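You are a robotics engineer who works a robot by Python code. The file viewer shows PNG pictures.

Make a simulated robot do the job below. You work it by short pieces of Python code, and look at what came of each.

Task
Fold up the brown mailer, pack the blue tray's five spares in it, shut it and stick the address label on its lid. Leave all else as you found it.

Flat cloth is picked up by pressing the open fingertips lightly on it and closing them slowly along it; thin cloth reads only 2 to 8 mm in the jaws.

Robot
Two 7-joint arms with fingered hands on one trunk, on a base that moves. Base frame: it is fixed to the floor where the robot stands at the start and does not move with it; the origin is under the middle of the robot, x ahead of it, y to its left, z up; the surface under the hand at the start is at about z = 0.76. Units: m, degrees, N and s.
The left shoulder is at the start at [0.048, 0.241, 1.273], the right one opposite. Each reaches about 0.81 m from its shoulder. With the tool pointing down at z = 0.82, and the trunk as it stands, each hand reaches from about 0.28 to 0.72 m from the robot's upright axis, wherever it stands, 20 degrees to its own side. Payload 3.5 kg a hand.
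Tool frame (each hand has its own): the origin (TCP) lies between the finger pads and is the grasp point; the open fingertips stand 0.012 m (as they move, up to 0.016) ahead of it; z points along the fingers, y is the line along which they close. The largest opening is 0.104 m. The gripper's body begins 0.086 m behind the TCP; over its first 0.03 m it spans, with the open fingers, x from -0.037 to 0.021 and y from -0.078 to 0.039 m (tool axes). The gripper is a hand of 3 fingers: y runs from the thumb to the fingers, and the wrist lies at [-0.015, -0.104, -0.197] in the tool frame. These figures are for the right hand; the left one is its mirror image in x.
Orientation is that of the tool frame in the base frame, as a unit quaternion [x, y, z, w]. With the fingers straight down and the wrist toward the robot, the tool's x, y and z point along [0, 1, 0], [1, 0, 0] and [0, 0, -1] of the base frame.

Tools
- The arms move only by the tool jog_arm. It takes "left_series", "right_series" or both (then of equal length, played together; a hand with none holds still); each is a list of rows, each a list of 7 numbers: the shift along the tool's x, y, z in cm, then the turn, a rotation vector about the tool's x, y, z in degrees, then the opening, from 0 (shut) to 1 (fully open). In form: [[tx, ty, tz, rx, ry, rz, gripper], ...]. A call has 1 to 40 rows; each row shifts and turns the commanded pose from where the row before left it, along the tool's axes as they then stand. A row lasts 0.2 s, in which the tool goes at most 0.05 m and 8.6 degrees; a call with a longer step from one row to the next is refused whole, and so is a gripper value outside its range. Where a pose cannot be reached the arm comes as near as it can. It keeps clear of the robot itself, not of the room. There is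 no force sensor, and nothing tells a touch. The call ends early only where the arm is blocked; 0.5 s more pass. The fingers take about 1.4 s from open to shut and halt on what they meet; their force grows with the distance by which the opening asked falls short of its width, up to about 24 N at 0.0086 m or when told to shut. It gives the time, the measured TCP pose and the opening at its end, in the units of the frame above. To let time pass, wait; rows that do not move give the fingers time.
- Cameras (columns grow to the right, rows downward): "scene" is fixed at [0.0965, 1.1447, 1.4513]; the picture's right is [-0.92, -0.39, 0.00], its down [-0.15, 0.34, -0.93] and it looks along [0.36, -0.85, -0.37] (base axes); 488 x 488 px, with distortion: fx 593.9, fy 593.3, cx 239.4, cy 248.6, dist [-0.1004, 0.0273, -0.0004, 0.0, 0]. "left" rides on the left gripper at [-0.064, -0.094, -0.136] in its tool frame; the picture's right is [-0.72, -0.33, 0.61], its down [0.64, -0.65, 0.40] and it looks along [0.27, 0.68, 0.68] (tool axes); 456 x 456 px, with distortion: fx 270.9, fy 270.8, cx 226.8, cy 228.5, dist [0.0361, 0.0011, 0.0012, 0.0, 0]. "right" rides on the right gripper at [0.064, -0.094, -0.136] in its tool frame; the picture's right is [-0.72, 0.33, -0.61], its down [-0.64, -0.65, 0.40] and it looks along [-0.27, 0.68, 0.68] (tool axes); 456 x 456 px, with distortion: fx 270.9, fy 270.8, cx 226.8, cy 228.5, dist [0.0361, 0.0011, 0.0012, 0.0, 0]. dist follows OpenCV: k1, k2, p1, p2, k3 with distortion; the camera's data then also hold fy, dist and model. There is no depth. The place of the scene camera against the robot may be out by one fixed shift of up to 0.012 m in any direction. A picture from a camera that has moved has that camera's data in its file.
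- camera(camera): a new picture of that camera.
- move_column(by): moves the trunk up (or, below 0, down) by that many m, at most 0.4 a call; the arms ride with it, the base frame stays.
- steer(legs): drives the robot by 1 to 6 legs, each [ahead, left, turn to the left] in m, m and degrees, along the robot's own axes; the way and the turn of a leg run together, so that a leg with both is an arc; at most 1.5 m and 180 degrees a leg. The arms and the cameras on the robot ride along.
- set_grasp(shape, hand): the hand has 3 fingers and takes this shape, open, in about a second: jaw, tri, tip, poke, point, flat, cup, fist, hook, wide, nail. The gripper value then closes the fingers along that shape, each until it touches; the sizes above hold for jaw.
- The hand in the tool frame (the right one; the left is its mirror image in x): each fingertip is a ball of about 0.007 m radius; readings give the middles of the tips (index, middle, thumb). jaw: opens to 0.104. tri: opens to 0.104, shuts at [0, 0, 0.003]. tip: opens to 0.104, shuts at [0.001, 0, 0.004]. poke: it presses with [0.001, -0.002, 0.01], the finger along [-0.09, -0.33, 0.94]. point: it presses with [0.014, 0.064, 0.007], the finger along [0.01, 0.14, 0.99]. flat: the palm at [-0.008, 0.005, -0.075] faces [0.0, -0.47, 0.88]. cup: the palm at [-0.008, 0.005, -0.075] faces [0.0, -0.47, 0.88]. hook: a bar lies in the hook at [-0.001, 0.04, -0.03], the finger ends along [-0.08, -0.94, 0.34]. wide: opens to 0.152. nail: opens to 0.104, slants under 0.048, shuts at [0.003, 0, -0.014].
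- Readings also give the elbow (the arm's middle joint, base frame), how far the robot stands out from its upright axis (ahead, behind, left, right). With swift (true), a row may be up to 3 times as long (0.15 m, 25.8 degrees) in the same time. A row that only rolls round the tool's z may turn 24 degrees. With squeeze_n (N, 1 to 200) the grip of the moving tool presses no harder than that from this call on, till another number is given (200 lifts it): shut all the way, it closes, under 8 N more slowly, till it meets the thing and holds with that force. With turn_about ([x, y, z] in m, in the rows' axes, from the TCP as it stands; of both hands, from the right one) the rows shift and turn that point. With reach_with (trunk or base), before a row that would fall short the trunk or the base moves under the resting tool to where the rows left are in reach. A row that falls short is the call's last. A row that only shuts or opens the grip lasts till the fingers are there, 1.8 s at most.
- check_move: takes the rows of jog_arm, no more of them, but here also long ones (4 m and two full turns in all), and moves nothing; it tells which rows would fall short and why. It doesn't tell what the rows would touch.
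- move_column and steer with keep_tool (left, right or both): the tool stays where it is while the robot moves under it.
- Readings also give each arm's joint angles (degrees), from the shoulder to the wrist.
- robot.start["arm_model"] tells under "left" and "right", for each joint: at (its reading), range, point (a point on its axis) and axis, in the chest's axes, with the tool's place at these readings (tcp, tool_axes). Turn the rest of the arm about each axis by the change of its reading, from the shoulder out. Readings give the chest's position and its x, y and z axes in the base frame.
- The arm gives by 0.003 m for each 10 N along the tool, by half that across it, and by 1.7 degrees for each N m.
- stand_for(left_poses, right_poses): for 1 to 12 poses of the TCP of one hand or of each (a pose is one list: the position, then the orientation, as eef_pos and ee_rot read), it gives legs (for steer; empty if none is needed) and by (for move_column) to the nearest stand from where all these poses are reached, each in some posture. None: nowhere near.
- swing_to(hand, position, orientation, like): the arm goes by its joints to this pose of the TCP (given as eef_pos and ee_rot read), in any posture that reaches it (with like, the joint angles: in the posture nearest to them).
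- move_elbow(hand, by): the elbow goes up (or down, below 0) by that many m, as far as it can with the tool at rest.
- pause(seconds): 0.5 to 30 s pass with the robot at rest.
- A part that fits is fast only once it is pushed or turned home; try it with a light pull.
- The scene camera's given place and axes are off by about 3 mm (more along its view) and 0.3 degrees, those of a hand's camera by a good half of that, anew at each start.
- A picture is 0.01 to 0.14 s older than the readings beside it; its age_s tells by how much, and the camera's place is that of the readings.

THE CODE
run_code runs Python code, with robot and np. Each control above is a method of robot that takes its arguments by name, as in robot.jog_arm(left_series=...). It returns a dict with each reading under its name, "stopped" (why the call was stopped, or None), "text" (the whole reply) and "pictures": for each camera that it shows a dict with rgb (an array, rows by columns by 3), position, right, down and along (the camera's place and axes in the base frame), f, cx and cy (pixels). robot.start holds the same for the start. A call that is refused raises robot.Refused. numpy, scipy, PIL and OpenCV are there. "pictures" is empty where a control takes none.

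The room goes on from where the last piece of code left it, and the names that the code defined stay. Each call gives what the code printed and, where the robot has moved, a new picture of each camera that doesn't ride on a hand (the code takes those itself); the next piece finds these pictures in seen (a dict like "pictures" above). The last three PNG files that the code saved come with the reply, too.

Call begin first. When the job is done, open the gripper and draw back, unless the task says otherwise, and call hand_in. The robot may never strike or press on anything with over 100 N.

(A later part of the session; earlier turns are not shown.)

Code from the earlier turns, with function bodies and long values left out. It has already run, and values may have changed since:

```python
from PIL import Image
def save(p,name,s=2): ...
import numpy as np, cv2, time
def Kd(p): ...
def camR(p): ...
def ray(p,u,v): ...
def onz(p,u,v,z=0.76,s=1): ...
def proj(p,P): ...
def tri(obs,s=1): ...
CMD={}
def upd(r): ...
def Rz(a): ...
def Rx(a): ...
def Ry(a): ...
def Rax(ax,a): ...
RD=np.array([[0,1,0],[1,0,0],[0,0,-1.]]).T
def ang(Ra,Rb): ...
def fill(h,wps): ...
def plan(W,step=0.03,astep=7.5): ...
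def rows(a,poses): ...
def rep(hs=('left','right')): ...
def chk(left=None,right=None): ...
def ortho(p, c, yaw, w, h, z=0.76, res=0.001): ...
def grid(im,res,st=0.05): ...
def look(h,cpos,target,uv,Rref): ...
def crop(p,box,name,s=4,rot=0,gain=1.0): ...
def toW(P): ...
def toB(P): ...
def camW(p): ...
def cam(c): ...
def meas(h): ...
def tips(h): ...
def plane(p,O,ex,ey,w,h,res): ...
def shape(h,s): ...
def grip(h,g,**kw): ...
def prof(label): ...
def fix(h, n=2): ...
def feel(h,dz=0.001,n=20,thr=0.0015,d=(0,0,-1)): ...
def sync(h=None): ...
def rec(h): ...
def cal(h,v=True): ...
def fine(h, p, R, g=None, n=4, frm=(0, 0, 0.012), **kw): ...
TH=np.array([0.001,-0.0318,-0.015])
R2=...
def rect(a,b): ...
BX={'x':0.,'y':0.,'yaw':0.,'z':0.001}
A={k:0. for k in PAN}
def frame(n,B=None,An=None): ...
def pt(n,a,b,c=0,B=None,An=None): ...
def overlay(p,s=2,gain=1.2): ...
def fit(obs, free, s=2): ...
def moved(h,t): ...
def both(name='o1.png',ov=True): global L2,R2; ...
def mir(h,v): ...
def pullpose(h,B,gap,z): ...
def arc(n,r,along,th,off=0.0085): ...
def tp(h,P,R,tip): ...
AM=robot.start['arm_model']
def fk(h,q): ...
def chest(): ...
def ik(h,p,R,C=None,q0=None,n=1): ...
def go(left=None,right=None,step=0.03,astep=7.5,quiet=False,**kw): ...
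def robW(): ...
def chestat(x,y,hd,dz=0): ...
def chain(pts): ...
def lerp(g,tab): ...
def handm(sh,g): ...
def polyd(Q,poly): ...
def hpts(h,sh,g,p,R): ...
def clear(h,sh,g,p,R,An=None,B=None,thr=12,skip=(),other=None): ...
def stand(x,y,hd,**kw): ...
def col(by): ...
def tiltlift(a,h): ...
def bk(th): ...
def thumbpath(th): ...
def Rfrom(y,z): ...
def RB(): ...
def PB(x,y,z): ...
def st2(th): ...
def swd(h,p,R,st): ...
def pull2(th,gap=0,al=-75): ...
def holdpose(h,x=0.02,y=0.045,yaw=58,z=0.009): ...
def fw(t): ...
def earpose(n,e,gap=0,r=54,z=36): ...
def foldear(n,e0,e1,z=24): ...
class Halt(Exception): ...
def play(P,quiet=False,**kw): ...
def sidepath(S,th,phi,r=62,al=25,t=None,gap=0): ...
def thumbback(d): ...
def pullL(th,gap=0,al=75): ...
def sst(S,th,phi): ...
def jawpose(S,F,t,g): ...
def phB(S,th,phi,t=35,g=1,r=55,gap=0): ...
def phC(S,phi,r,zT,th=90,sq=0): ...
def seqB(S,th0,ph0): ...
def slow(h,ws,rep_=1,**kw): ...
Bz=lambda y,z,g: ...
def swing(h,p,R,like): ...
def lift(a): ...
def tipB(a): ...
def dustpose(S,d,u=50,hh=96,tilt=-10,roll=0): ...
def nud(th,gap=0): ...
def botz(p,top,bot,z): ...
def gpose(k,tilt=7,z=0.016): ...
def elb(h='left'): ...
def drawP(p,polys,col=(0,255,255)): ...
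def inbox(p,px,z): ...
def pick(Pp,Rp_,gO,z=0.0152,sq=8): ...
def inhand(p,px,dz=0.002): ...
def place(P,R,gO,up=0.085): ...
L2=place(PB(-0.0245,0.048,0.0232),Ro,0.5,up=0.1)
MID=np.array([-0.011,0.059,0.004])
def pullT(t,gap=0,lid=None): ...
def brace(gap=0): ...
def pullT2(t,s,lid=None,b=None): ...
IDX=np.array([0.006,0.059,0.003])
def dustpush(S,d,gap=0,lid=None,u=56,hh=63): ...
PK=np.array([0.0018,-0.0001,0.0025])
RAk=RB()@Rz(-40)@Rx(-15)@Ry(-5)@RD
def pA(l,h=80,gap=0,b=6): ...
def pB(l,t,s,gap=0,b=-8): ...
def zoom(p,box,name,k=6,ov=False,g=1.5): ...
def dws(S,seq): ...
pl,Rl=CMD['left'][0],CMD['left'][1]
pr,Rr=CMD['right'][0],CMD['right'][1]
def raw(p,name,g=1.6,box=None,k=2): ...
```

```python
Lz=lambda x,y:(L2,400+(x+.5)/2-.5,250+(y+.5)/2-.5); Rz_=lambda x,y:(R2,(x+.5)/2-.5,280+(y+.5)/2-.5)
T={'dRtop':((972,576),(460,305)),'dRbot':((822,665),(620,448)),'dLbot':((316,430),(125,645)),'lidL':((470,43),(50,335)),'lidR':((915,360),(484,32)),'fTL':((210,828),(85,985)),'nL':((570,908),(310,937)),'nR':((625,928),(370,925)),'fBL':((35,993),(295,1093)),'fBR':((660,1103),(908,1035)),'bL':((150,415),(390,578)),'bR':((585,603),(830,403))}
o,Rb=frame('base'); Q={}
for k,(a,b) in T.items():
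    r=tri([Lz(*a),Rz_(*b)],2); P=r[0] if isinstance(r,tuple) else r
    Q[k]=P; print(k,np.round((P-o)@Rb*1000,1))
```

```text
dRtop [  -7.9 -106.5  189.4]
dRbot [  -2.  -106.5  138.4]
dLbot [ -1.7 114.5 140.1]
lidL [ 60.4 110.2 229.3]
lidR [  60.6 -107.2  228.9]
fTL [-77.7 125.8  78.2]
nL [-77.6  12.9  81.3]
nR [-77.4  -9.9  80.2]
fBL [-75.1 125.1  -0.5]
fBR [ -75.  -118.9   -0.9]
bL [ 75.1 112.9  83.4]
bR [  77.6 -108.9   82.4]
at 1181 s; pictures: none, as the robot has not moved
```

```python
P=PB(0,2.2,0) if False else o+Rb@np.array([0.0005,0.0022,0]); BX['x'],BX['y']=P[0],P[1]
A.update(lid=8.8,dustL=87,dustR=90,tuck=75)
G=0.55; IT=np.array([0.006,0.0356,0.004]); TT=np.array([0,-0.0358,0.003])
def pC(S,l,psi=22,rho=32,hh=112,gap=0,out=0,tilt=0.2,yi=88):
    h='left' if S=='L' else 'right'; s=1 if S=='L' else -1
    R=RB()@Ry(-rho)@Rz(-s*psi)@Rfrom((1,0,0),np.array([0,-s,-tilt])/np.hypot(1,tilt))
    An=dict(A,lid=l)
    p,R=tp(h,pt('lid',hh,s*(yi+out),-(9+gap),An=An),R,IT)
    return (p,R,G),An
SEQ=[dict(l=9,gap=8,out=60),dict(l=9,gap=8,out=0),dict(l=9),dict(l=20),dict(l=32),dict(l=42),dict(l=52,psi=28,rho=22),dict(l=65,psi=30,rho=10),dict(l=76,psi=30,rho=0)]
for q in SEQ:
    for S,h in (('L','left'),('R','right')):
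        (p,R,g),An=pC(S,**q); oo,Rt=frame('dust'+S,An=An)
        print(q['l'],S,np.round(p,3),[round(swd(h,p,R,(x,0,0)),3) for x in (-0.52,-0.45)],'thumb',np.round((p+R@mir(h,TT)-oo)@Rt*1000),clear(h,'jaw',g,p,R,An=An))
wl=[pC('L',**q)[0] for q in SEQ]; wr=[pC('R',**q)[0] for q in SEQ]
r=chk(left=wl); r=chk(right=wr)
```

```text
9 L [0.09  0.168 0.175] [np.float64(0.603), np.float64(0.542)] thumb [ 43. -79. -65.] 
9 R [ 0.062 -0.163  0.175] [np.float64(0.54), np.float64(0.482)] thumb [ 40.  79. -67.] 
9 L [0.085 0.108 0.175] [np.float64(0.586), np.float64(0.524)] thumb [ 40. -79.  -5.] thumb/dustL:-4 index/lid:9
9 R [ 0.067 -0.103  0.175] [np.float64(0.532), np.float64(0.473)] thumb [40. 79. -7.] thumb/dustR:-2 index/lid:9
9 L [0.077 0.109 0.174] [np.float64(0.579), np.float64(0.518)] thumb [ 48. -79.  -4.] thumb/dustL:-4 index/lid:1 middle/lid:9
9 R [ 0.059 -0.102  0.174] [np.float64(0.526), np.float64(0.466)] thumb [48. 79. -7.] thumb/dustR:-2 index/lid:1 middle/lid:9
20 L [0.056 0.111 0.172] [np.float64(0.562), np.float64(0.502)] thumb [ 53. -90.  -4.] thumb/dustL:-4 index/lid:1 middle/lid:6
20 R [ 0.038 -0.101  0.172] [np.float64(0.508), np.float64(0.45)] thumb [53. 90. -7.] thumb/dustR:-2 index/lid:1 middle/lid:6
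32 L [0.034 0.113 0.164] [np.float64(0.547), np.float64(0.488)] thumb [  56. -104.   -4.] thumb/dustL:-4 index/lid:1 middle/lid:2
32 R [ 0.015 -0.099  0.164] [np.float64(0.493), np.float64(0.437)] thumb [ 56. 104.  -7.] thumb/dustR:-2 index/lid:1 middle/lid:2
42 L [0.017 0.114 0.154] [np.float64(0.537), np.float64(0.48)] thumb [  57. -115.   -4.] thumb/dustL:-5 middle/lid:0 index/lid:1
42 R [-0.001 -0.097  0.154] [np.float64(0.485), np.float64(0.43)] thumb [ 57. 115.  -7.] thumb/dustR:-2 middle/lid:0 index/lid:1
52 L [0.001 0.119 0.147] [np.float64(0.541), np.float64(0.483)] thumb [  49. -136.  -11.] middle/lid:-6 index/lid:1 thumb/dustL:6 middle/dustL:10
52 R [-0.018 -0.099  0.147] [np.float64(0.487), np.float64(0.431)] thumb [ 49. 136. -13.] middle/lid:-6 index/lid:1 thumb/dustR:8 middle/dustR:10
65 L [-0.017  0.121  0.133] [np.float64(0.542), np.float64(0.485)] thumb [  33. -157.  -14.] middle/lid:-6 index/lid:1 middle/dustL:6
65 R [-0.036 -0.098  0.133] [np.float64(0.489), np.float64(0.434)] thumb [ 32. 157. -16.] middle/lid:-6 index/lid:1 middle/dustR:6
76 L [-0.028  0.122  0.118] [np.float64(0.545), np.float64(0.489)] thumb [  14. -169.  -15.] middle/lid:-8 middle/dustL:-2 index/lid:1 index/dustL:11
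76 R [-0.047 -0.097  0.118] [np.float64(0.493), np.float64(0.44)] thumb [ 14. 169. -16.] middle/lid:-8 middle/dustR:-2 index/lid:1 index/dustR:11
left hand would fall short: row 1, 2 (row 1: the arm is stretched; short by 0.012 m and 4.0 degrees; another posture of the arm reaches the last pose; with reach_with the robot looks for a place from which the rows are in reach)
left fingertips at the last pose, as now bent (base frame): [[0.591, -0.182, 0.884], [0.593, -0.181, 0.867], [0.515, -0.091, 0.877]]
every row is in reach
right fingertips at the last pose, as now bent (base frame): [[0.543, -0.327, 0.884], [0.545, -0.329, 0.867], [0.429, -0.353, 0.877]]
at 1181 s; pictures: scene
```

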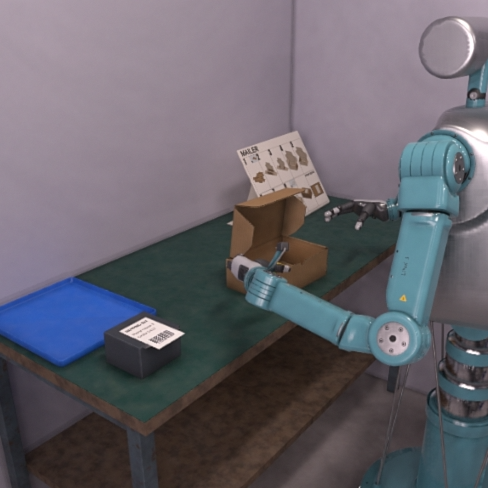

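```python
stand(-0.45,0.0,0,keep_tool='both')
sync('left');sync('right')
SEQ[-1]=dict(l=72,psi=30,rho=4,gap=1)
wl=[pC('L',**q)[0] for q in SEQ]; wr=[pC('R',**q)[0] for q in SEQ]
wl0=[(wl[0][0]+[-0.05,0.05,0],wl[0][1],G)]; wr0=[(wr[0][0]+[-0.05,-0.05,0],wr[0][1],G)]
a=chk(left=wl0+wl); b=chk(right=wr0+wr)
if 'every row' in a['text'] and 'every row' in b['text']:
    go(left=wl0+wl[:1],right=wr0+wr[:1],step=0.025)
    upd(robot.pause(seconds=0.7)); print(tips('left'),tips('right'))
    both()
```

```text
stand (array([-0.449 , -0.0023]), -0.1999999999999993) None []
every row is in reach
left fingertips at the last pose, as now bent (base frame): [[0.596, -0.182, 0.894], [0.599, -0.18, 0.877], [0.52, -0.091, 0.881]]
every row is in reach
right fingertips at the last pose, as now bent (base frame): [[0.546, -0.329, 0.893], [0.548, -0.331, 0.876], [0.432, -0.354, 0.88]]
left t 1186.0 pos [0.0901 0.1684 0.1785] err mm [-0.1  0.3  3.2] aerr 0.2 w 0.0564 q [41.4, 20.9, -3.8, 55.2, 110.0, -85.5, -37.8]
right t 1186.0 pos [ 0.0613 -0.1637  0.1743] err mm [-0.2 -0.9 -1. ] aerr 0.3 w 0.057 q [25.8, 26.5, -7.5, 79.4, 115.5, -65.6, -32.1]
[[0.1115 0.148  0.1989]
 [0.1223 0.1502 0.1854]
 [0.0612 0.1818 0.1595]] [[ 0.0856 -0.148   0.1946]
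 [ 0.0967 -0.1513  0.1818]
 [ 0.0315 -0.1718  0.1556]]
at 1187 s; pictures: scene, left.png, right.png
```

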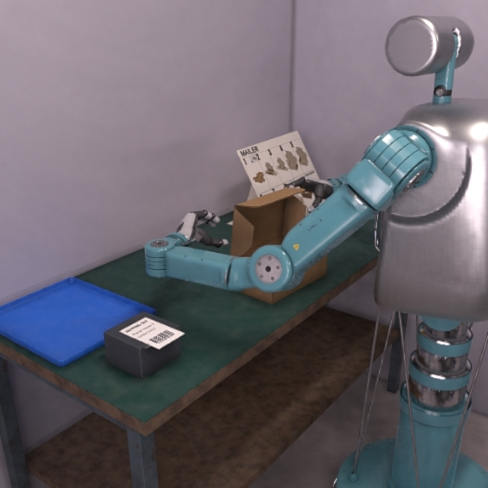

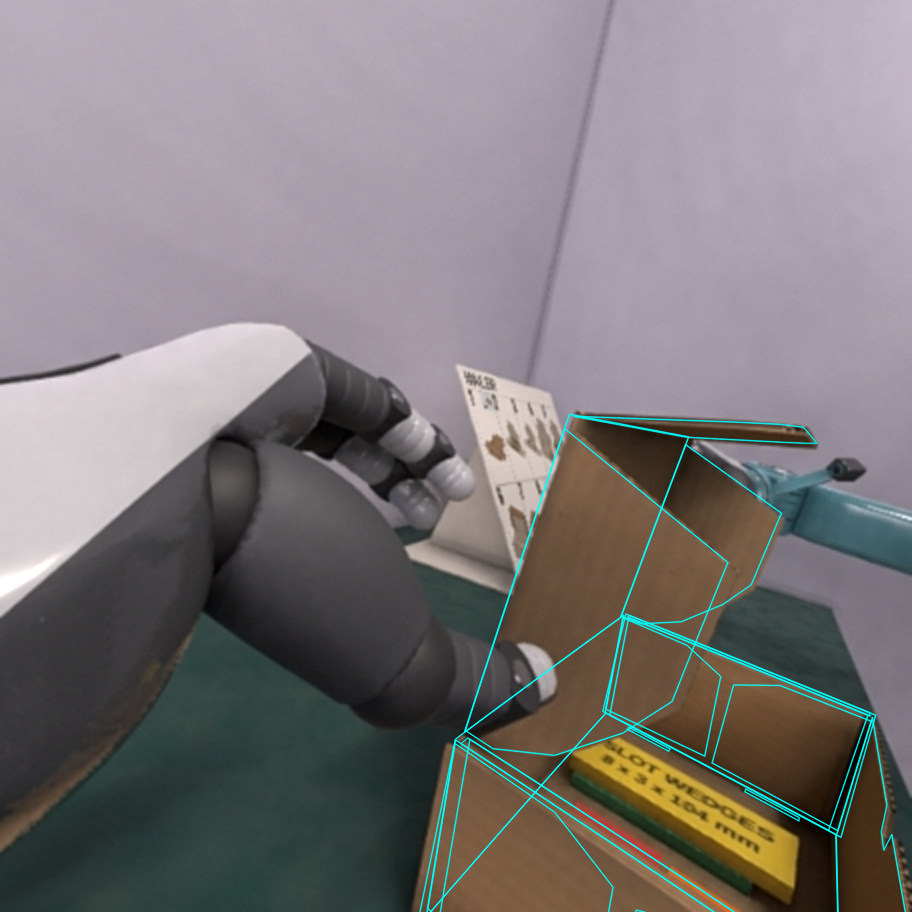

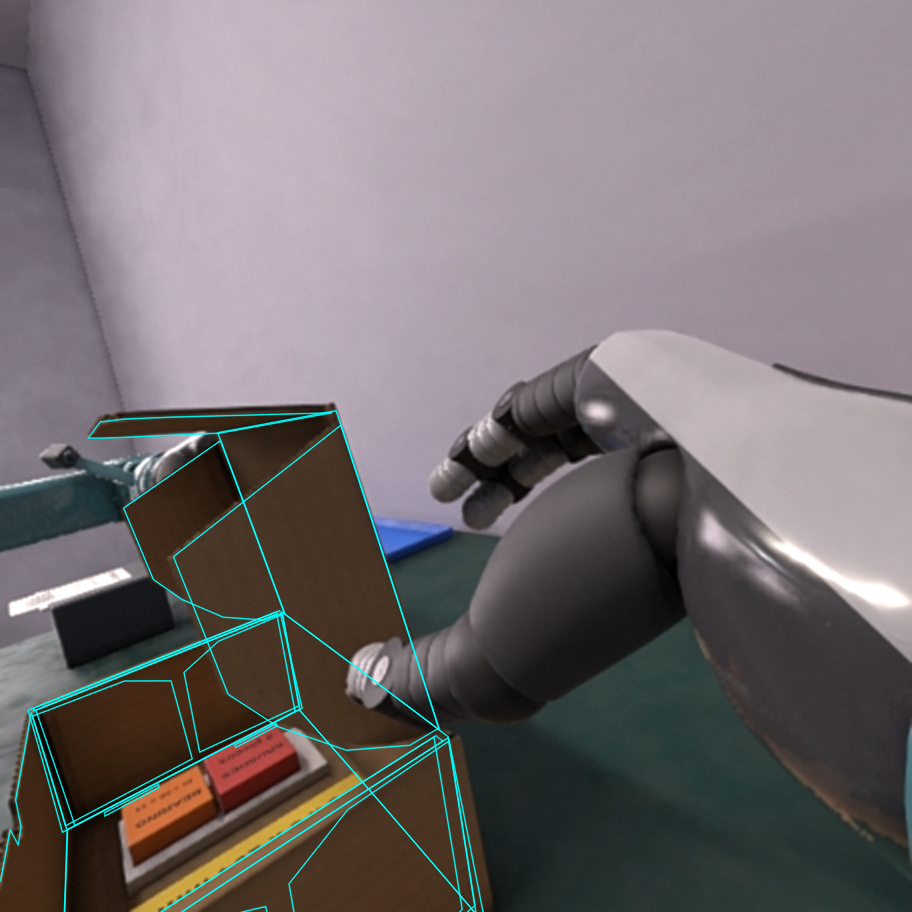

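```python
go(left=wl[1:3],right=wr[1:3],step=0.008)
go(left=wl[3:5],right=wr[3:5],step=0.005)
A.update(lid=32,dustL=92,dustR=92)
both()
```

```text
left t 1188.9 pos [0.0765 0.1094 0.1756] err mm [-0.6  0.4  1.2] aerr 0.2 w 0.0564 q [35.5, 16.6, -5.4, 67.1, 106.8, -78.2, -33.1]
right t 1188.9 pos [ 0.0583 -0.1031  0.1735] err mm [-0.6 -0.7 -0.9] aerr 0.3 w 0.0571 q [25.1, 22.5, -12.8, 84.8, 110.8, -57.8, -29.1]
left t 1192.0 pos [0.0336 0.1145 0.1648] err mm [-0.1  1.8  0.8] aerr 0.2 w 0.0565 q [25.9, 18.1, -3.4, 78.6, 107.4, -77.0, -31.2]
right t 1192.0 pos [ 0.0168 -0.0989  0.1649] err mm [ 1.4 -0.3  0.9] aerr 0.3 w 0.0571 q [16.3, 24.0, -11.4, 94.3, 110.2, -55.5, -28.5]
at 1192 s; pictures: scene, left.png, right.png
```

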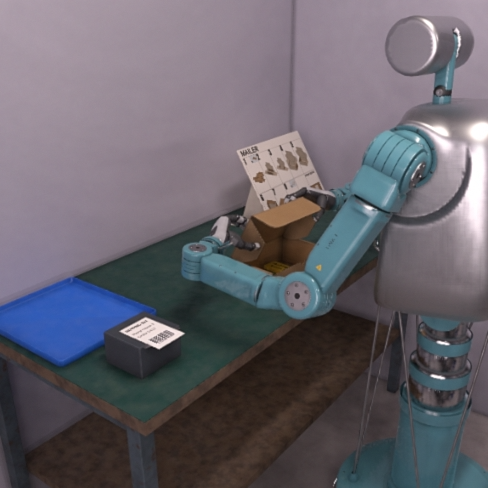

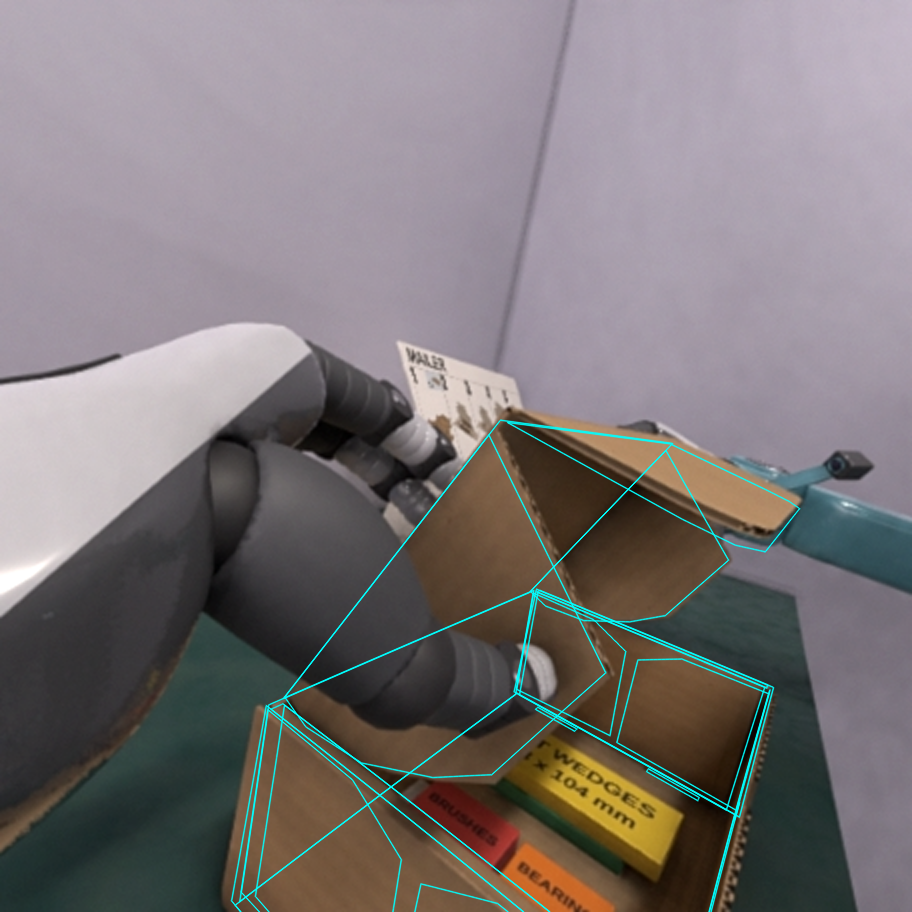

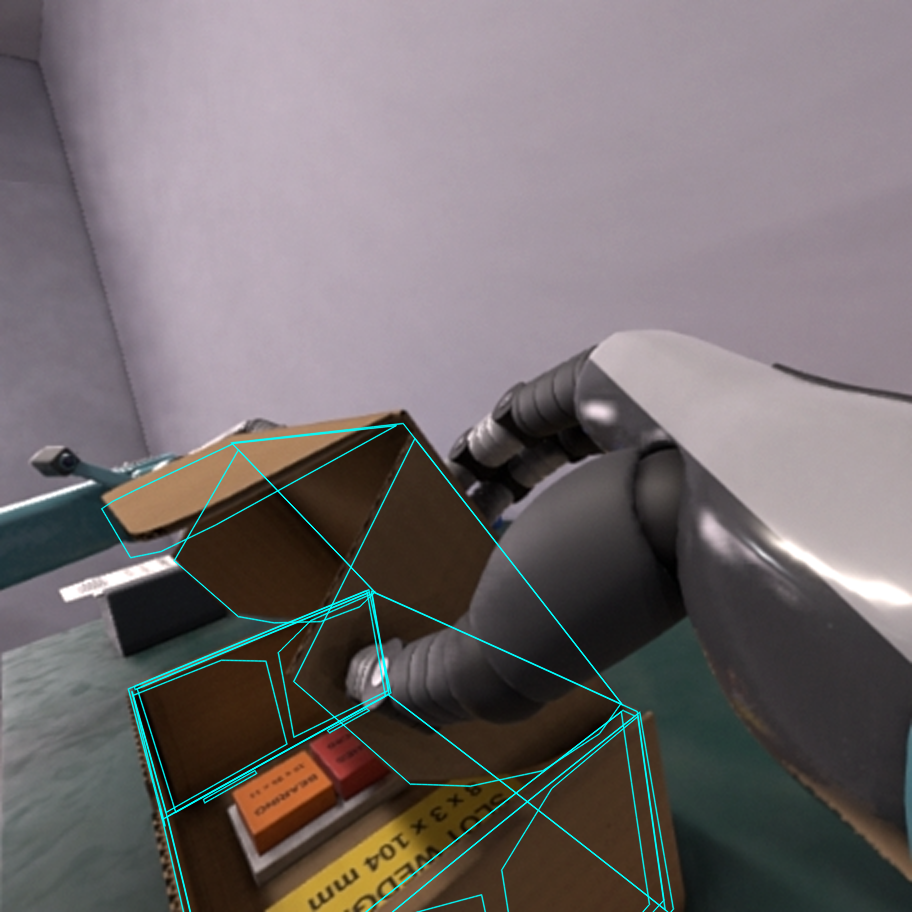

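```python
go(left=wl[5:7],right=wr[5:7],step=0.005,astep=3)
rep()
go(left=wl[7:],right=wr[7:],step=0.005,astep=3)
A.update(lid=75,dustL=89,dustR=89,tuck=72)
both()
```

```text
left t 1194.9 pos [-0.0001  0.1177  0.1472] err mm [-0.9 -1.1  0.4] aerr 0.4 w 0.0566 q [24.3, 22.1, -7.4, 80.4, 107.5, -79.5, -22.9]
right t 1194.9 pos [-0.0186 -0.0991  0.1469] err mm [-0.5 -0.3  0.1] aerr 0.4 w 0.0581 q [14.7, 27.7, -14.4, 95.8, 109.8, -58.4, -19.4]
left t 1194.9 pos [-0.0001  0.1177  0.1472] err mm [-0.9 -1.1  0.4] aerr 0.4 w 0.0566 q [24.3, 22.1, -7.4, 80.4, 107.5, -79.5, -22.9]
right t 1194.9 pos [-0.0186 -0.0991  0.1469] err mm [-0.5 -0.3  0.1] aerr 0.4 w 0.0581 q [14.7, 27.7, -14.4, 95.8, 109.8, -58.4, -19.4]
left t 1197.1 pos [-0.0232  0.1216  0.125 ] err mm [ 0.7 -0.3  0.7] aerr 0.4 w 0.0567 q [23.1, 24.2, -10.7, 78.1, 107.6, -82.0, -9.8]
right t 1197.1 pos [-0.0421 -0.0981  0.125 ] err mm [ 0.8 -0.4  0.7] aerr 0.1 w 0.0581 q [13.8, 30.1, -18.1, 94.1, 110.4, -60.1, -5.4]
at 1197 s; pictures: scene, left.png, right.png
```

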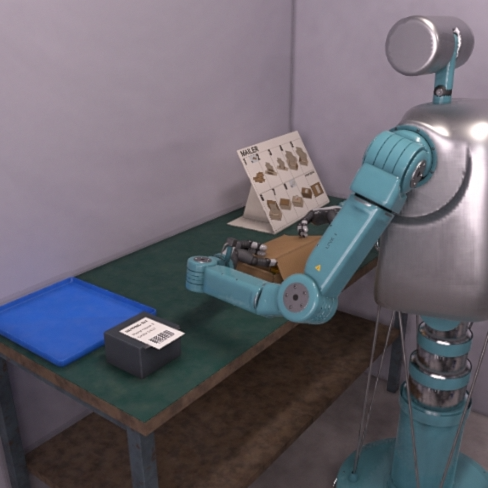

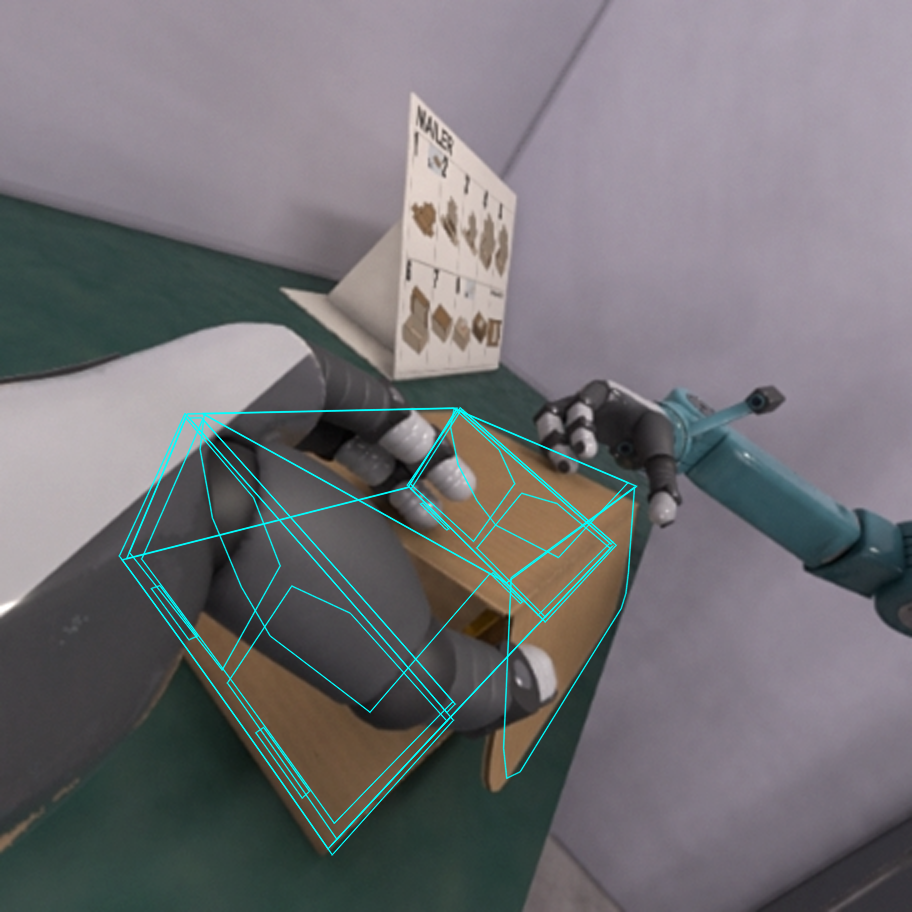

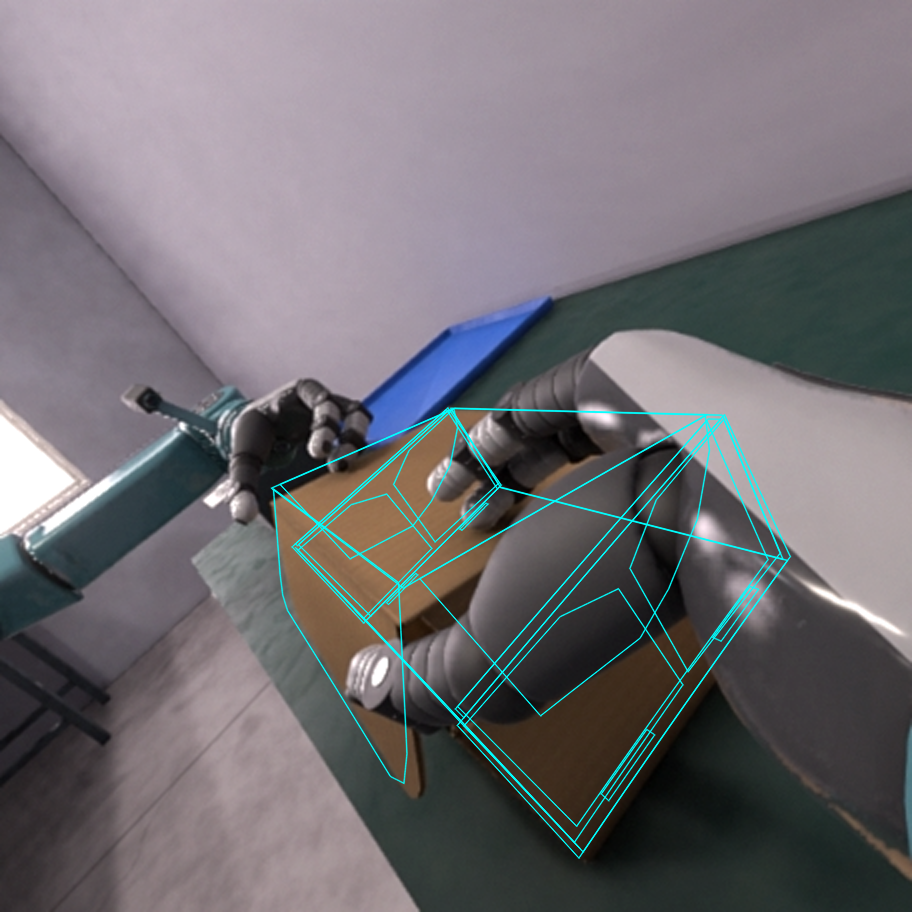

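```python
upd(robot.pause(seconds=6))
BK=[dict(l=60,psi=30,rho=10,gap=2),dict(l=48,psi=30,rho=18,gap=4),dict(l=36,psi=30,rho=25,gap=8),dict(l=36,psi=25,rho=20,gap=10,out=70)]
for q in BK:
    (p,R,g),An=pC('L',**q); print(clear('left','jaw',g,p,R,An=An))
wl=[pC('L',**q)[0] for q in BK]; wr=[pC('R',**q)[0] for q in BK]
go(left=wl,right=wr,step=0.007,astep=4)
upd(robot.pause(seconds=1))
A.update(lid=42)
both()
```

```text
middle/lid:-8 index/lid:3 middle/dustL:9
middle/lid:-2 index/lid:5 thumb/dustL:8 middle/dustL:12
thumb/dustL:6 middle/lid:8 index/lid:9

left t 1207.8 pos [0.0381 0.1833 0.1733] err mm [-0.3 -1.   1.6] aerr 0.2 w 0.0565 q [31.9, 26.3, -3.8, 69.6, 110.8, -85.8, -22.1]
right t 1207.8 pos [ 0.0074 -0.169   0.1726] err mm [-0.3  0.8  0.9] aerr 0.5 w 0.0581 q [17.8, 33.2, -8.2, 90.3, 116.5, -64.5, -18.2]
at 1209 s; pictures: scene, left.png, right.png
```

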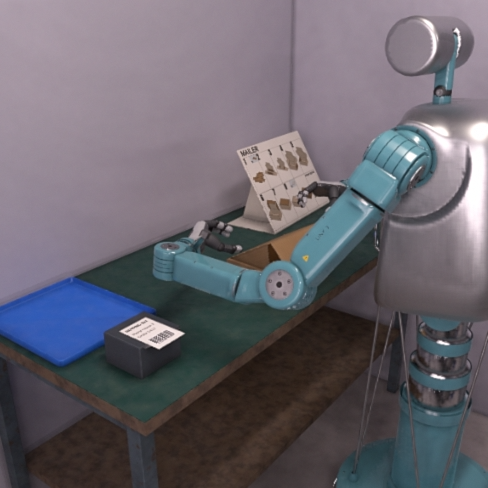

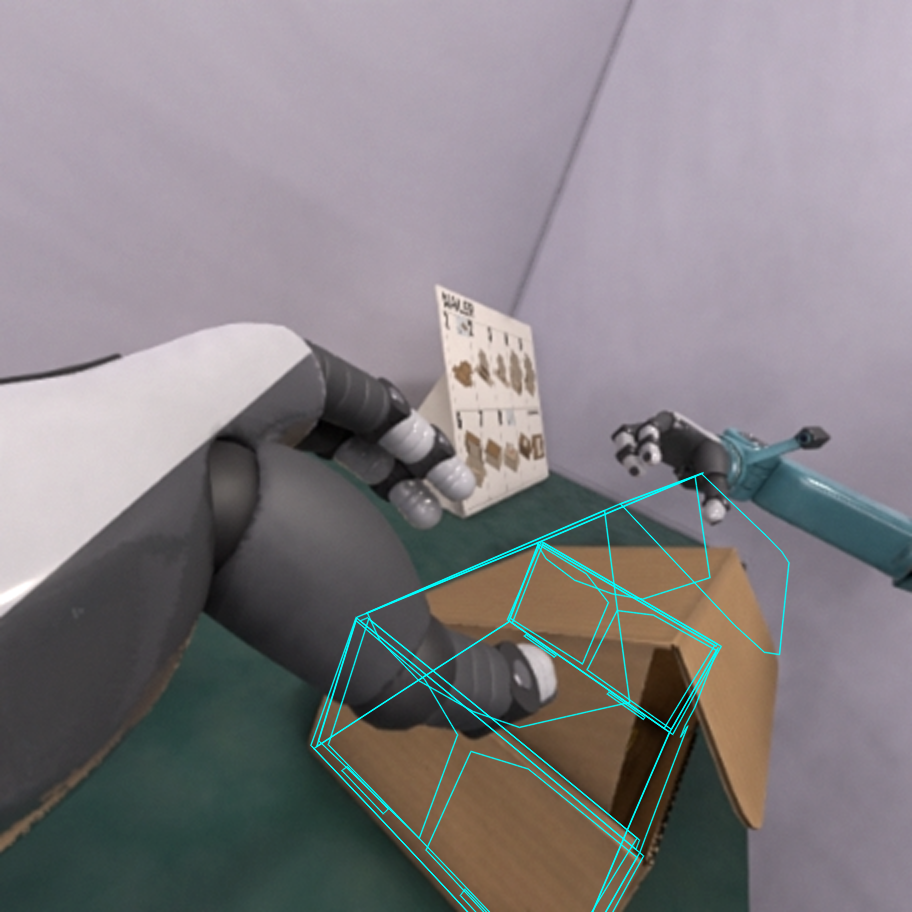

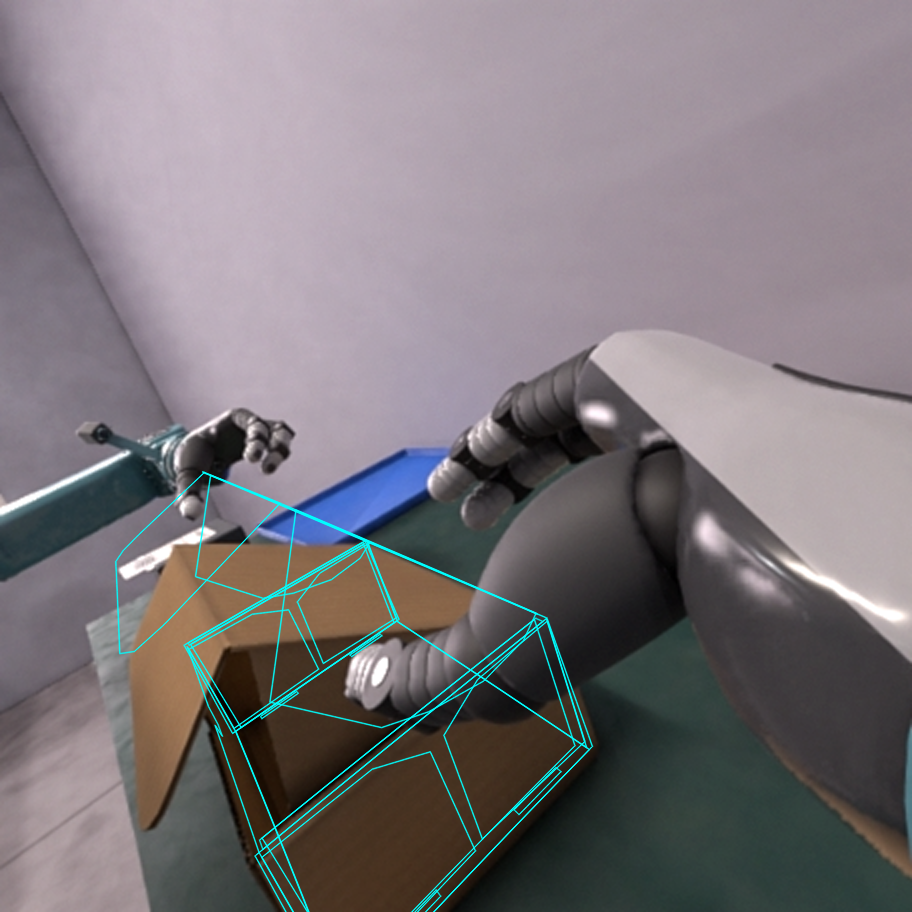

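```python
A.update(lid=66)
fit([(L2,676,645,'lid',148,110,0),(L2,732,548,'lid',148,-110,0),(R2,226,648,'lid',148,-110,0),(R2,176,545,'lid',148,110,0),(L2,758,827,'tuck',75,95,0),(R2,146,829,'tuck',75,-95,0)],['lid','tuck'])
raw(L2,'a.png',box=(512,500,912,912)); raw(R2,'b.png',box=(60,500,460,912))
def inb(P): o,Rb=frame('base'); return np.round((np.array(P)-o)@Rb*1000,1)
for l in (A['lid'],62,60,58,56):
    print(l,[ (t,inb(pt('tuck',77,0,0,An=dict(A,lid=l,tuck=t)))[[0,2]].tolist()) for t in (75,90,100,105,110)])
```

```text
{'lid': 63.3564, 'tuck': 70.3435} res [-18.8  -0.3  -7.   -1.8  15.4  -3.8   3.4   0.1  -3.    5.5  -3.3   2.8]
63.35643515937266 [(75, [-103.5, 98.3]), (90, [-87.4, 86.3]), (100, [-75.1, 80.8]), (105, [-68.7, 78.9]), (110, [-62.1, 77.6])]
62 [(75, [-103.1, 102.6]), (90, [-87.2, 90.2]), (100, [-75.1, 84.5]), (105, [-68.7, 82.4]), (110, [-62.2, 80.9])]
60 [(75, [-102.2, 108.9]), (90, [-86.8, 96.0]), (100, [-74.9, 89.8]), (105, [-68.6, 87.5]), (110, [-62.1, 85.8])]
58 [(75, [-101.2, 115.2]), (90, [-86.2, 101.8]), (100, [-74.5, 95.2]), (105, [-68.3, 92.7]), (110, [-61.9, 90.7])]
56 [(75, [-99.9, 121.5]), (90, [-85.4, 107.5]), (100, [-74.0, 100.6]), (105, [-67.8, 97.8]), (110, [-61.5, 95.6])]
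at 1209 s; pictures: a.png, b.png
```

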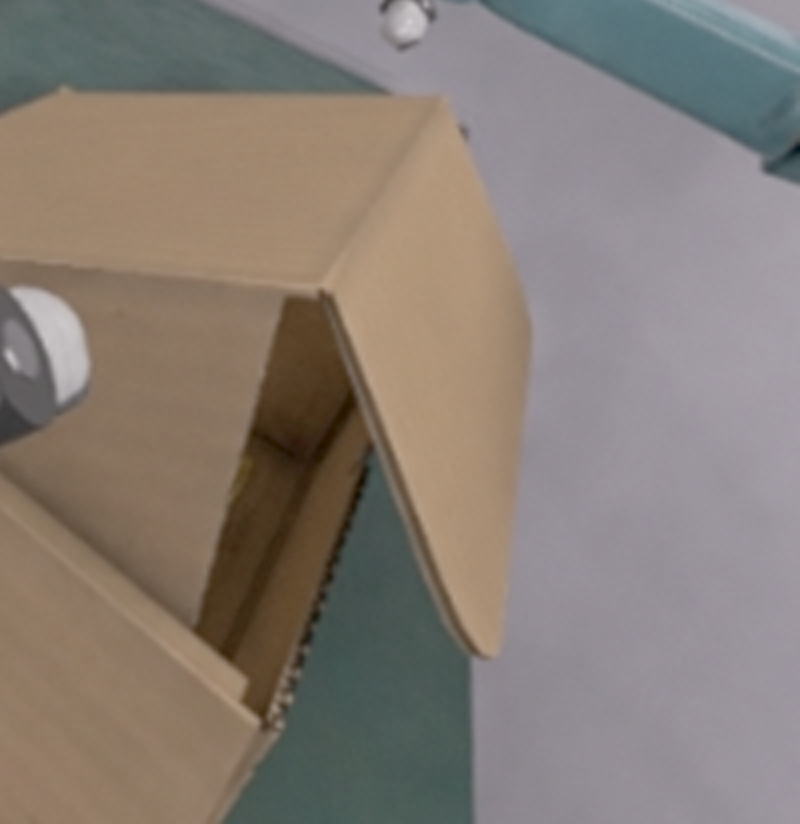

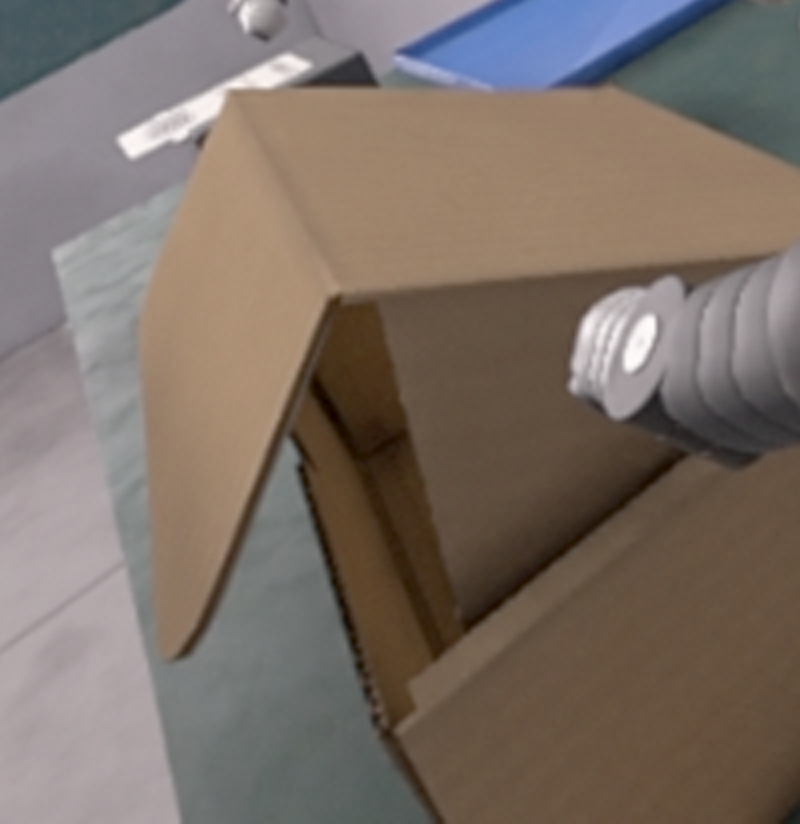

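```python
A.update(lid=63.4,tuck=70.5)
def pS(gap=0,z=70,b=4,R=None):
    R=RAk if R is None else R
    return tp('left',pt('back',z,b,-(9+gap)),R,PK)
P2=[(63.4,70.5,46,25),(63.4,70.5,46,0),(59,82,46,0),(57,95,46,0),(57,106,46,0),(61,107,46,0),(66,106,46,0)]
for gap in (15,0):
    p,R=pS(gap); print(np.round(p,3),[round(float(swd('left',p,R,(x,0,0))),3) for x in (-0.52,-0.49,-0.45)],clear('left','poke',0,p,R,An=dict(A,lid=56)))
for l,t,s,g in P2:
    (p,R),An=pB(l,t,s,g,b=0); print(l,t,np.round(p,3),[round(float(swd('right',p,R,(x,0,0))),3) for x in (-0.52,-0.49,-0.45)],clear('right','poke',0,p,R,An=An,other=('poke',0,*pS())))
```

```text
[0.121 0.005 0.072] [0.58, 0.552, 0.515] thumb/back:6 thumb/lid:6
[0.106 0.006 0.073] [0.565, 0.538, 0.501] thumb/lid:-4 thumb/back:0 index/back:6 index/lid:10
63.4 70.5 [-0.09   0.015  0.151] [0.315, 0.297, 0.276] 
63.4 70.5 [-0.073  0.013  0.132] [0.338, 0.319, 0.298] index/tuck:-1
59 82 [-0.064  0.012  0.137] [0.347, 0.329, 0.307] index/tuck:-2
57 95 [-0.055  0.011  0.135] [0.368, 0.351, 0.33] index/tuck:-2
57 106 [-0.048  0.011  0.129] [0.394, 0.377, 0.357] index/tuck:-3
61 107 [-0.05   0.011  0.119] [0.409, 0.393, 0.375] index/tuck:-3
66 106 [-0.053  0.011  0.106] [0.421, 0.406, 0.388] index/tuck:-3 middle/lid:11 middle/tuck:11
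at 1209 s; pictures: none, as the robot has not moved
```

```python
for yaw in (-60,-75,-90):
  for pit in (10,30,45):
    for rl in (0,10):
        R=RB()@Rz(yaw)@Ry(-pit)@Rx(rl)@RD
        p,R=pS(0,R=R); print(yaw,pit,rl,np.round(p,3),[round(float(swd('left',p,R,(x,0,0))),3) for x in (-0.49,-0.45)],clear('left','poke',0,p,R,An=dict(A,lid=56),other=('poke',0,*pB(57,106,46,0,b=0)[0])))
```

```text
-60 10 0 [0.106 0.005 0.073] [0.523, 0.487] thumb/lid:-7 thumb/back:-1 index/back:5 index/lid:5 cam/lid:6 cam/tuck:6
-60 10 10 [0.105 0.005 0.073] [0.498, 0.462] thumb/lid:-10 cam/lid:-4 cam/tuck:-4 thumb/back:0 index/back:3 index/lid:3
-60 30 0 [0.105 0.006 0.073] [0.52, 0.485] cam/dustL:-14 thumb/lid:-11 cam/tuck:-5 cam/lid:-3 thumb/back:-2 index/back:3 index/lid:3 wrist/dustL:8 wrist/lid:8 palm/lid:11
-60 30 10 [0.105 0.006 0.073] [0.494, 0.46] thumb/lid:-14 cam/tuck:-12 wrist/dustL:-9 wrist/lid:-9 cam/dustL:-4 palm/lid:-2 cam/lid:0 index/back:1 index/lid:1 thumb/back:1 wrist/tuck:4 middle/lid:11
-60 45 0 [0.105 0.007 0.072] [0.536, 0.503] palm/lid:-18 palm/dustL:-16 thumb/lid:-15 cam/dustL:-9 cam/outL:-3 cam/strL:-3 cam/inL:-1 thumb/back:-1 wrist/dustL:-1 wrist/lid:-1 index/back:1 index/lid:1 cam/earFL:2 middle/lid:6 cam/front:7 middle/back:8
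-60 45 10 [0.105 0.006 0.073] [0.511, 0.479] palm/lid:-20 palm/dustL:-15 wrist/dustL:-15 thumb/lid:-12 wrist/lid:-12 cam/front:-11 cam/dustL:-9 cam/inL:-7 cam/strL:-7 cam/outL:-4 cam/earFL:-2 index/back:0 index/lid:0 thumb/back:1 middle/lid:2 middle/back:7 wrist/outL:11 wrist/strL:11
-75 10 0 [0.106 0.005 0.073] [0.555, 0.518] thumb/lid:-5 thumb/back:-3 index/back:2 index/lid:2
-75 10 10 [0.105 0.005 0.073] [0.524, 0.488] thumb/lid:-8 cam/lid:-6 cam/tuck:-6 cam/dustL:-2 thumb/back:-2 index/back:0 index/lid:0
-75 30 0 [0.106 0.006 0.073] [0.562, 0.526] thumb/lid:-10 thumb/back:-7 index/back:1 index/lid:1 cam/dustL:12
-75 30 10 [0.105 0.006 0.073] [0.532, 0.497] thumb/lid:-11 thumb/back:-4 cam/dustL:-2 index/back:-1 index/lid:-1 cam/lid:11 palm/lid:11
-75 45 0 [0.106 0.006 0.072] [0.582, 0.548] thumb/lid:-14 thumb/back:-7 index/back:0 index/lid:0 palm/dustL:0 palm/lid:0 middle/back:11 middle/lid:11
-75 45 10 [0.105 0.006 0.073] [0.553, 0.519] palm/dustL:-15 palm/lid:-15 thumb/lid:-15 thumb/back:-4 index/back:-1 index/lid:-1 cam/outL:2 cam/strL:2 cam/earFL:6 wrist/dustL:6 wrist/lid:6 cam/inL:7 middle/lid:7 cam/dustL:8 middle/back:9
-90 10 0 [0.106 0.004 0.073] [0.589, 0.552] index/back:-2 index/lid:-2 thumb/back:-2 thumb/lid:-2
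-90 10 10 [0.106 0.004 0.073] [0.556, 0.519] thumb/lid:-5 thumb/back:-4 index/back:-3 index/lid:-3
-90 30 0 [0.106 0.005 0.073] [0.607, 0.571] thumb/back:-7 thumb/lid:-7 index/back:-1 index/lid:-1
-90 30 10 [0.106 0.005 0.073] [0.575, 0.539] thumb/lid:-10 thumb/back:-9 index/back:-3 index/lid:-3
-90 45 0 [0.106 0.006 0.072] [0.631, 0.596] thumb/back:-7 thumb/lid:-7 index/back:-1 index/lid:-1
-90 45 10 [0.106 0.006 0.073] [0.6, 0.566] thumb/lid:-13 thumb/back:-11 index/back:-2 index/lid:-2 palm/dustL:5 palm/lid:5
at 1209 s; pictures: none, as the robot has not moved
```

```python
def pS(gap=0,z=72,yaw=-88,pit=10,rl=10,b=5):
    R=RB()@Rz(yaw)@Ry(-pit)@Rx(rl)@RD
    mid=np.array([0.003,0,0.003])
    return tp('left',pt('back',z,b,-(10+gap)),R,mid)
for pit in (0,10):
  for rl in (5,12,20):
    p,R=pS(0,pit=pit,rl=rl); q,e,_=ik('left',p,R,C=chestat(-0.47,0,0),q0=[60,10,-35,66,60,-70,-14]) 
    print(pit,rl,np.round(p,3),[round(float(swd('left',p,R,(x,0,0))),3) for x in (-0.49,-0.47,-0.45)],np.round(q),round(e,1),clear('left','jaw',1,p,R,An=dict(A,lid=56),other=('poke',0,*pB(57,106,46,0,b=0)[0])))
for l,t,s,g in P2:
    (p,R),An=pB(l,t,s,g,b=0); q,e,_=ik('right',p,R,C=chestat(-0.47,0,0),q0=[30,23,-48,127,0,-56,34]); print(np.round(q),round(e,1))
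print(AM['right']['range'])
```

```text
0 5 [0.108 0.005 0.076] [0.567, 0.549, 0.53] [ 62.   3. -43.  51.  67. -74. -68.] 0.0 index/back:-1 index/lid:-1 thumb/back:0 thumb/lid:0
0 12 [0.108 0.005 0.076] [0.545, 0.526, 0.508] [ 58.   7. -46.  62.  65. -69. -65.] 0.0 index/back:-3 index/lid:-3 thumb/back:-1 thumb/lid:-1
0 20 [0.107 0.005 0.076] [0.521, 0.503, 0.484] [ 55.  12. -49.  72.  61. -63. -63.] 0.0 index/back:-5 index/lid:-5 thumb/back:-3 thumb/lid:-3 cam/lid:2 cam/tuck:2 cam/dustL:3
10 5 [0.108 0.006 0.076] [0.569, 0.55, 0.532] [ 59.   4. -36.  50.  73. -73. -76.] 0.0 thumb/back:-1 thumb/lid:-1 index/back:0 index/lid:0
10 12 [0.108 0.006 0.076] [0.546, 0.528, 0.509] [ 54.   8. -39.  62.  71. -67. -73.] 0.0 thumb/back:-3 thumb/lid:-3 index/back:0 index/lid:0 cam/dustL:11 cam/lid:11
10 20 [0.107 0.006 0.076] [0.523, 0.504, 0.486] [ 50.  12. -41.  72.  69. -60. -71.] 0.0 cam/dustL:-8 cam/lid:-8 thumb/back:-6 thumb/lid:-6 index/back:0 index/lid:0 cam/tuck:1
[  4.  26. -50. 133. -24. -35.  36.] 0.0
[  4.  25. -48. 128. -23. -31.  35.] 0.0
[  1.  22. -44. 125. -23. -23.  33.] 0.0
[ -4.  17. -37. 120. -19. -10.  25.] 0.0
[ 17.  33. -64. 114. -88. -30. 109.] 0.0
[ 23.  34. -73. 109. -95. -38. 119.] 0.1
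[ -7.  12. -33. 106.  -8.  16.  10.] 0.0
[[-66.0, 170.0], [-23.0, 147.0], [-147.0, 147.0], [2.0, 144.0], [-164.0, 164.0], [-115.0, 115.0], [-172.0, 172.0]]
at 1209 s; pictures: none, as the robot has not moved
```

```python
def pB2(l,t,s,gap=0,b=0,pit=40,yaw=42):
    An=dict(A,lid=l,tuck=t)
    return tp('right',pt('tuck',s,b,-(9+gap),An=An),RB()@Rz(yaw)@Ry(-pit)@RD,PK),An
for l,t,s,g in P2:
    (p,R),An=pB2(l,t,s,g); q,e,_=ik('right',p,R,C=chestat(-0.47,0,0),q0=[10,23,-48,127,-20,-36,34]); print(l,t,np.round(p,3),round(float(swd('right',p,R,(-0.47,0,0))),3),np.round(q),round(e,1),clear('right','poke',0,p,R,An=An,other=('jaw',1,*pS(0,pit=8,rl=8))))
stand(-0.47,0.0,0,keep_tool='both'); sync('left');sync('right')
pl,Rl=CMD['left'][:2]; pr,Rr=CMD['right'][:2]
S0=pS(15,pit=8,rl=8)
wl=[(pl+[0,0.02,0.05],Rl,1),(S0[0]+[0,0.06,0.13],S0[1],1),(S0[0]+[0,0,0.06],S0[1],1),(*S0,1),(*pS(1,pit=8,rl=8),1)]
B0=pB2(*P2[0])[0]
wr=[(pr+[-0.03,-0.02,0.04],Rr,1),(B0[0]+[-0.01,-0.13,0.06],B0[1],1),(B0[0]+[-0.01,0,0.02],B0[1],1)]+[(*pB2(*q)[0],1) for q in P2]
a=chk(left=wl); b=chk(right=wr)
```

```text
63.4 70.5 [-0.09   0.015  0.151] 0.278 [  7.  25. -51. 135. -18. -43.  32.] 0.0 
63.4 70.5 [-0.073  0.013  0.133] 0.3 [  8.  25. -50. 130. -18. -38.  34.] 0.0 index/tuck:-1
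59 82 [-0.064  0.012  0.138] 0.301 [ 10.  25. -50. 129. -16. -39.  33.] 0.0 index/tuck:-2
57 95 [-0.055  0.012  0.135] 0.308 [ 11.  25. -50. 128. -15. -38.  34.] 0.0 index/tuck:-3
57 106 [-0.048  0.011  0.13 ] 0.316 [ 12.  25. -49. 126. -14. -37.  34.] 0.0 index/tuck:-4 middle/lid:4 middle/tuck:5
61 107 [-0.05   0.011  0.12 ] 0.322 [ 11.  25. -49. 124. -16. -35.  35.] 0.0 index/tuck:-4 middle/lid:0 middle/tuck:1
66 106 [-0.053  0.011  0.107] 0.33 [  9.  25. -49. 123. -18. -32.  35.] 0.0 index/tuck:-5 middle/lid:-3 middle/tuck:-3 index/lid:11
stand (array([-0.4653, -0.0031]), -0.1999999999999993) None []
every row is in reach
left fingertips at the last pose, as now bent (base frame): [[0.648, -0.312, 0.836], [0.663, -0.318, 0.838], [0.674, -0.246, 0.828]]
right hand would fall short: row 2, 3 (row 2: joint 4 at its end (1 is at the shoulder); short by 0.021 m and 13.0 degrees; another posture of the arm reaches the last pose; with reach_with the robot looks for a place from which the rows are in reach)
right fingertips at the last pose, as now bent (base frame): [[0.532, -0.218, 0.886], [0.539, -0.234, 0.886], [0.483, -0.246, 0.841]]
at 1210 s; pictures: scene
```

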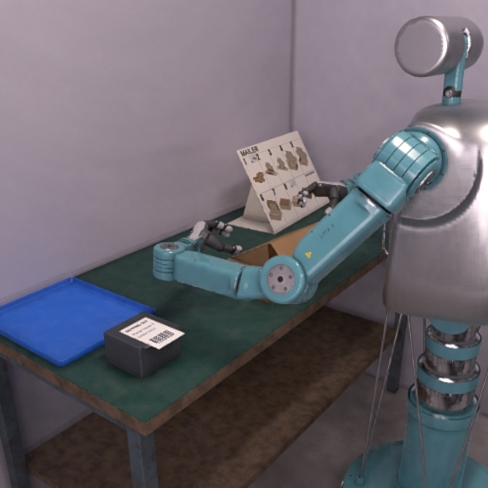

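```python
def pB3(l,t,s,gap=0,b=0): return pB2(l,t,s,gap,b,pit=np.interp(l+t,[134,172],[40,52]),yaw=44)
for l,t,s,g in P2:
    (p,R),An=pB3(l,t,s,g); q,e,_=ik('right',p,R,C=chestat(-0.465,0,0),q0=[10,23,-48,127,-20,-36,34]); print(l,t,np.round(q),round(e,1),clear('right','poke',0,p,R,An=An))
B0=pB3(*P2[0])[0]
wr=[(pr+[0,-0.02,0.04],Rr,1),(np.array([-0.02,-0.12,0.215]),B0[1],1),(np.array([-0.07,0.0,0.2]),B0[1],1)]+[(*pB3(*q)[0],1) for q in P2]
b=chk(right=wr)
if 'every row' in b['text']:
    go(left=wl[:3],right=wr[:2],step=0.025)
    shape('right','poke'); upd(robot.pause(seconds=0.6))
    go(left=wl[3:4],right=wr[2:4],step=0.012)
    both()
```

```text
63.4 70.5 [  9.  28. -51. 135. -15. -41.  32.] 0.0 
63.4 70.5 [ 10.  28. -50. 130. -15. -37.  34.] 0.0 index/tuck:-1
59 82 [ 10.  28. -49. 128. -15. -34.  35.] 0.0 index/tuck:-2
57 95 [  8.  27. -47. 125. -18. -27.  36.] 0.0 index/tuck:-2
57 106 [  6.  25. -44. 122. -21. -19.  37.] 0.0 index/tuck:-3 middle/lid:9 middle/tuck:9
61 107 [  2.  23. -42. 119. -23. -14.  36.] 0.0 index/tuck:-3 middle/lid:6 middle/tuck:6
66 106 [ -1.  21. -40. 116. -24.  -8.  34.] 0.0 index/tuck:-4 middle/lid:3 middle/tuck:4
every row is in reach
right fingertips at the last pose, as now bent (base frame): [[0.527, -0.22, 0.892], [0.534, -0.235, 0.892], [0.489, -0.245, 0.836]]
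left t 1214.9 pos [0.1253 0.0052 0.1365] err mm [2.4 1.  1.3] aerr 0.3 w 0.1018 q [63.6, 5.3, -36.7, 55.8, 71.3, -76.4, -68.3]
right t 1214.9 pos [-0.0192 -0.1206  0.2151] err mm [ 0.8 -0.6  0.1] aerr 0.3 w 0.097 q [6.8, 33.1, -13.2, 136.7, 40.1, -44.2, -1.9]
left t 1220.9 pos [0.1237 0.0035 0.0764] err mm [ 0.8 -0.6  1.2] aerr 0.3 w 0.1018 q [60.6, 2.9, -36.8, 47.1, 71.0, -70.8, -77.0]
right t 1220.9 pos [-0.0897  0.0123  0.151 ] err mm [ 0.2 -2.4 -0.5] aerr 0.2 w 0.0001 q [-5.1, 12.8, -36.1, 134.3, 3.4, -39.6, -0.6]
at 1221 s; pictures: scene, left.png, right.png
```

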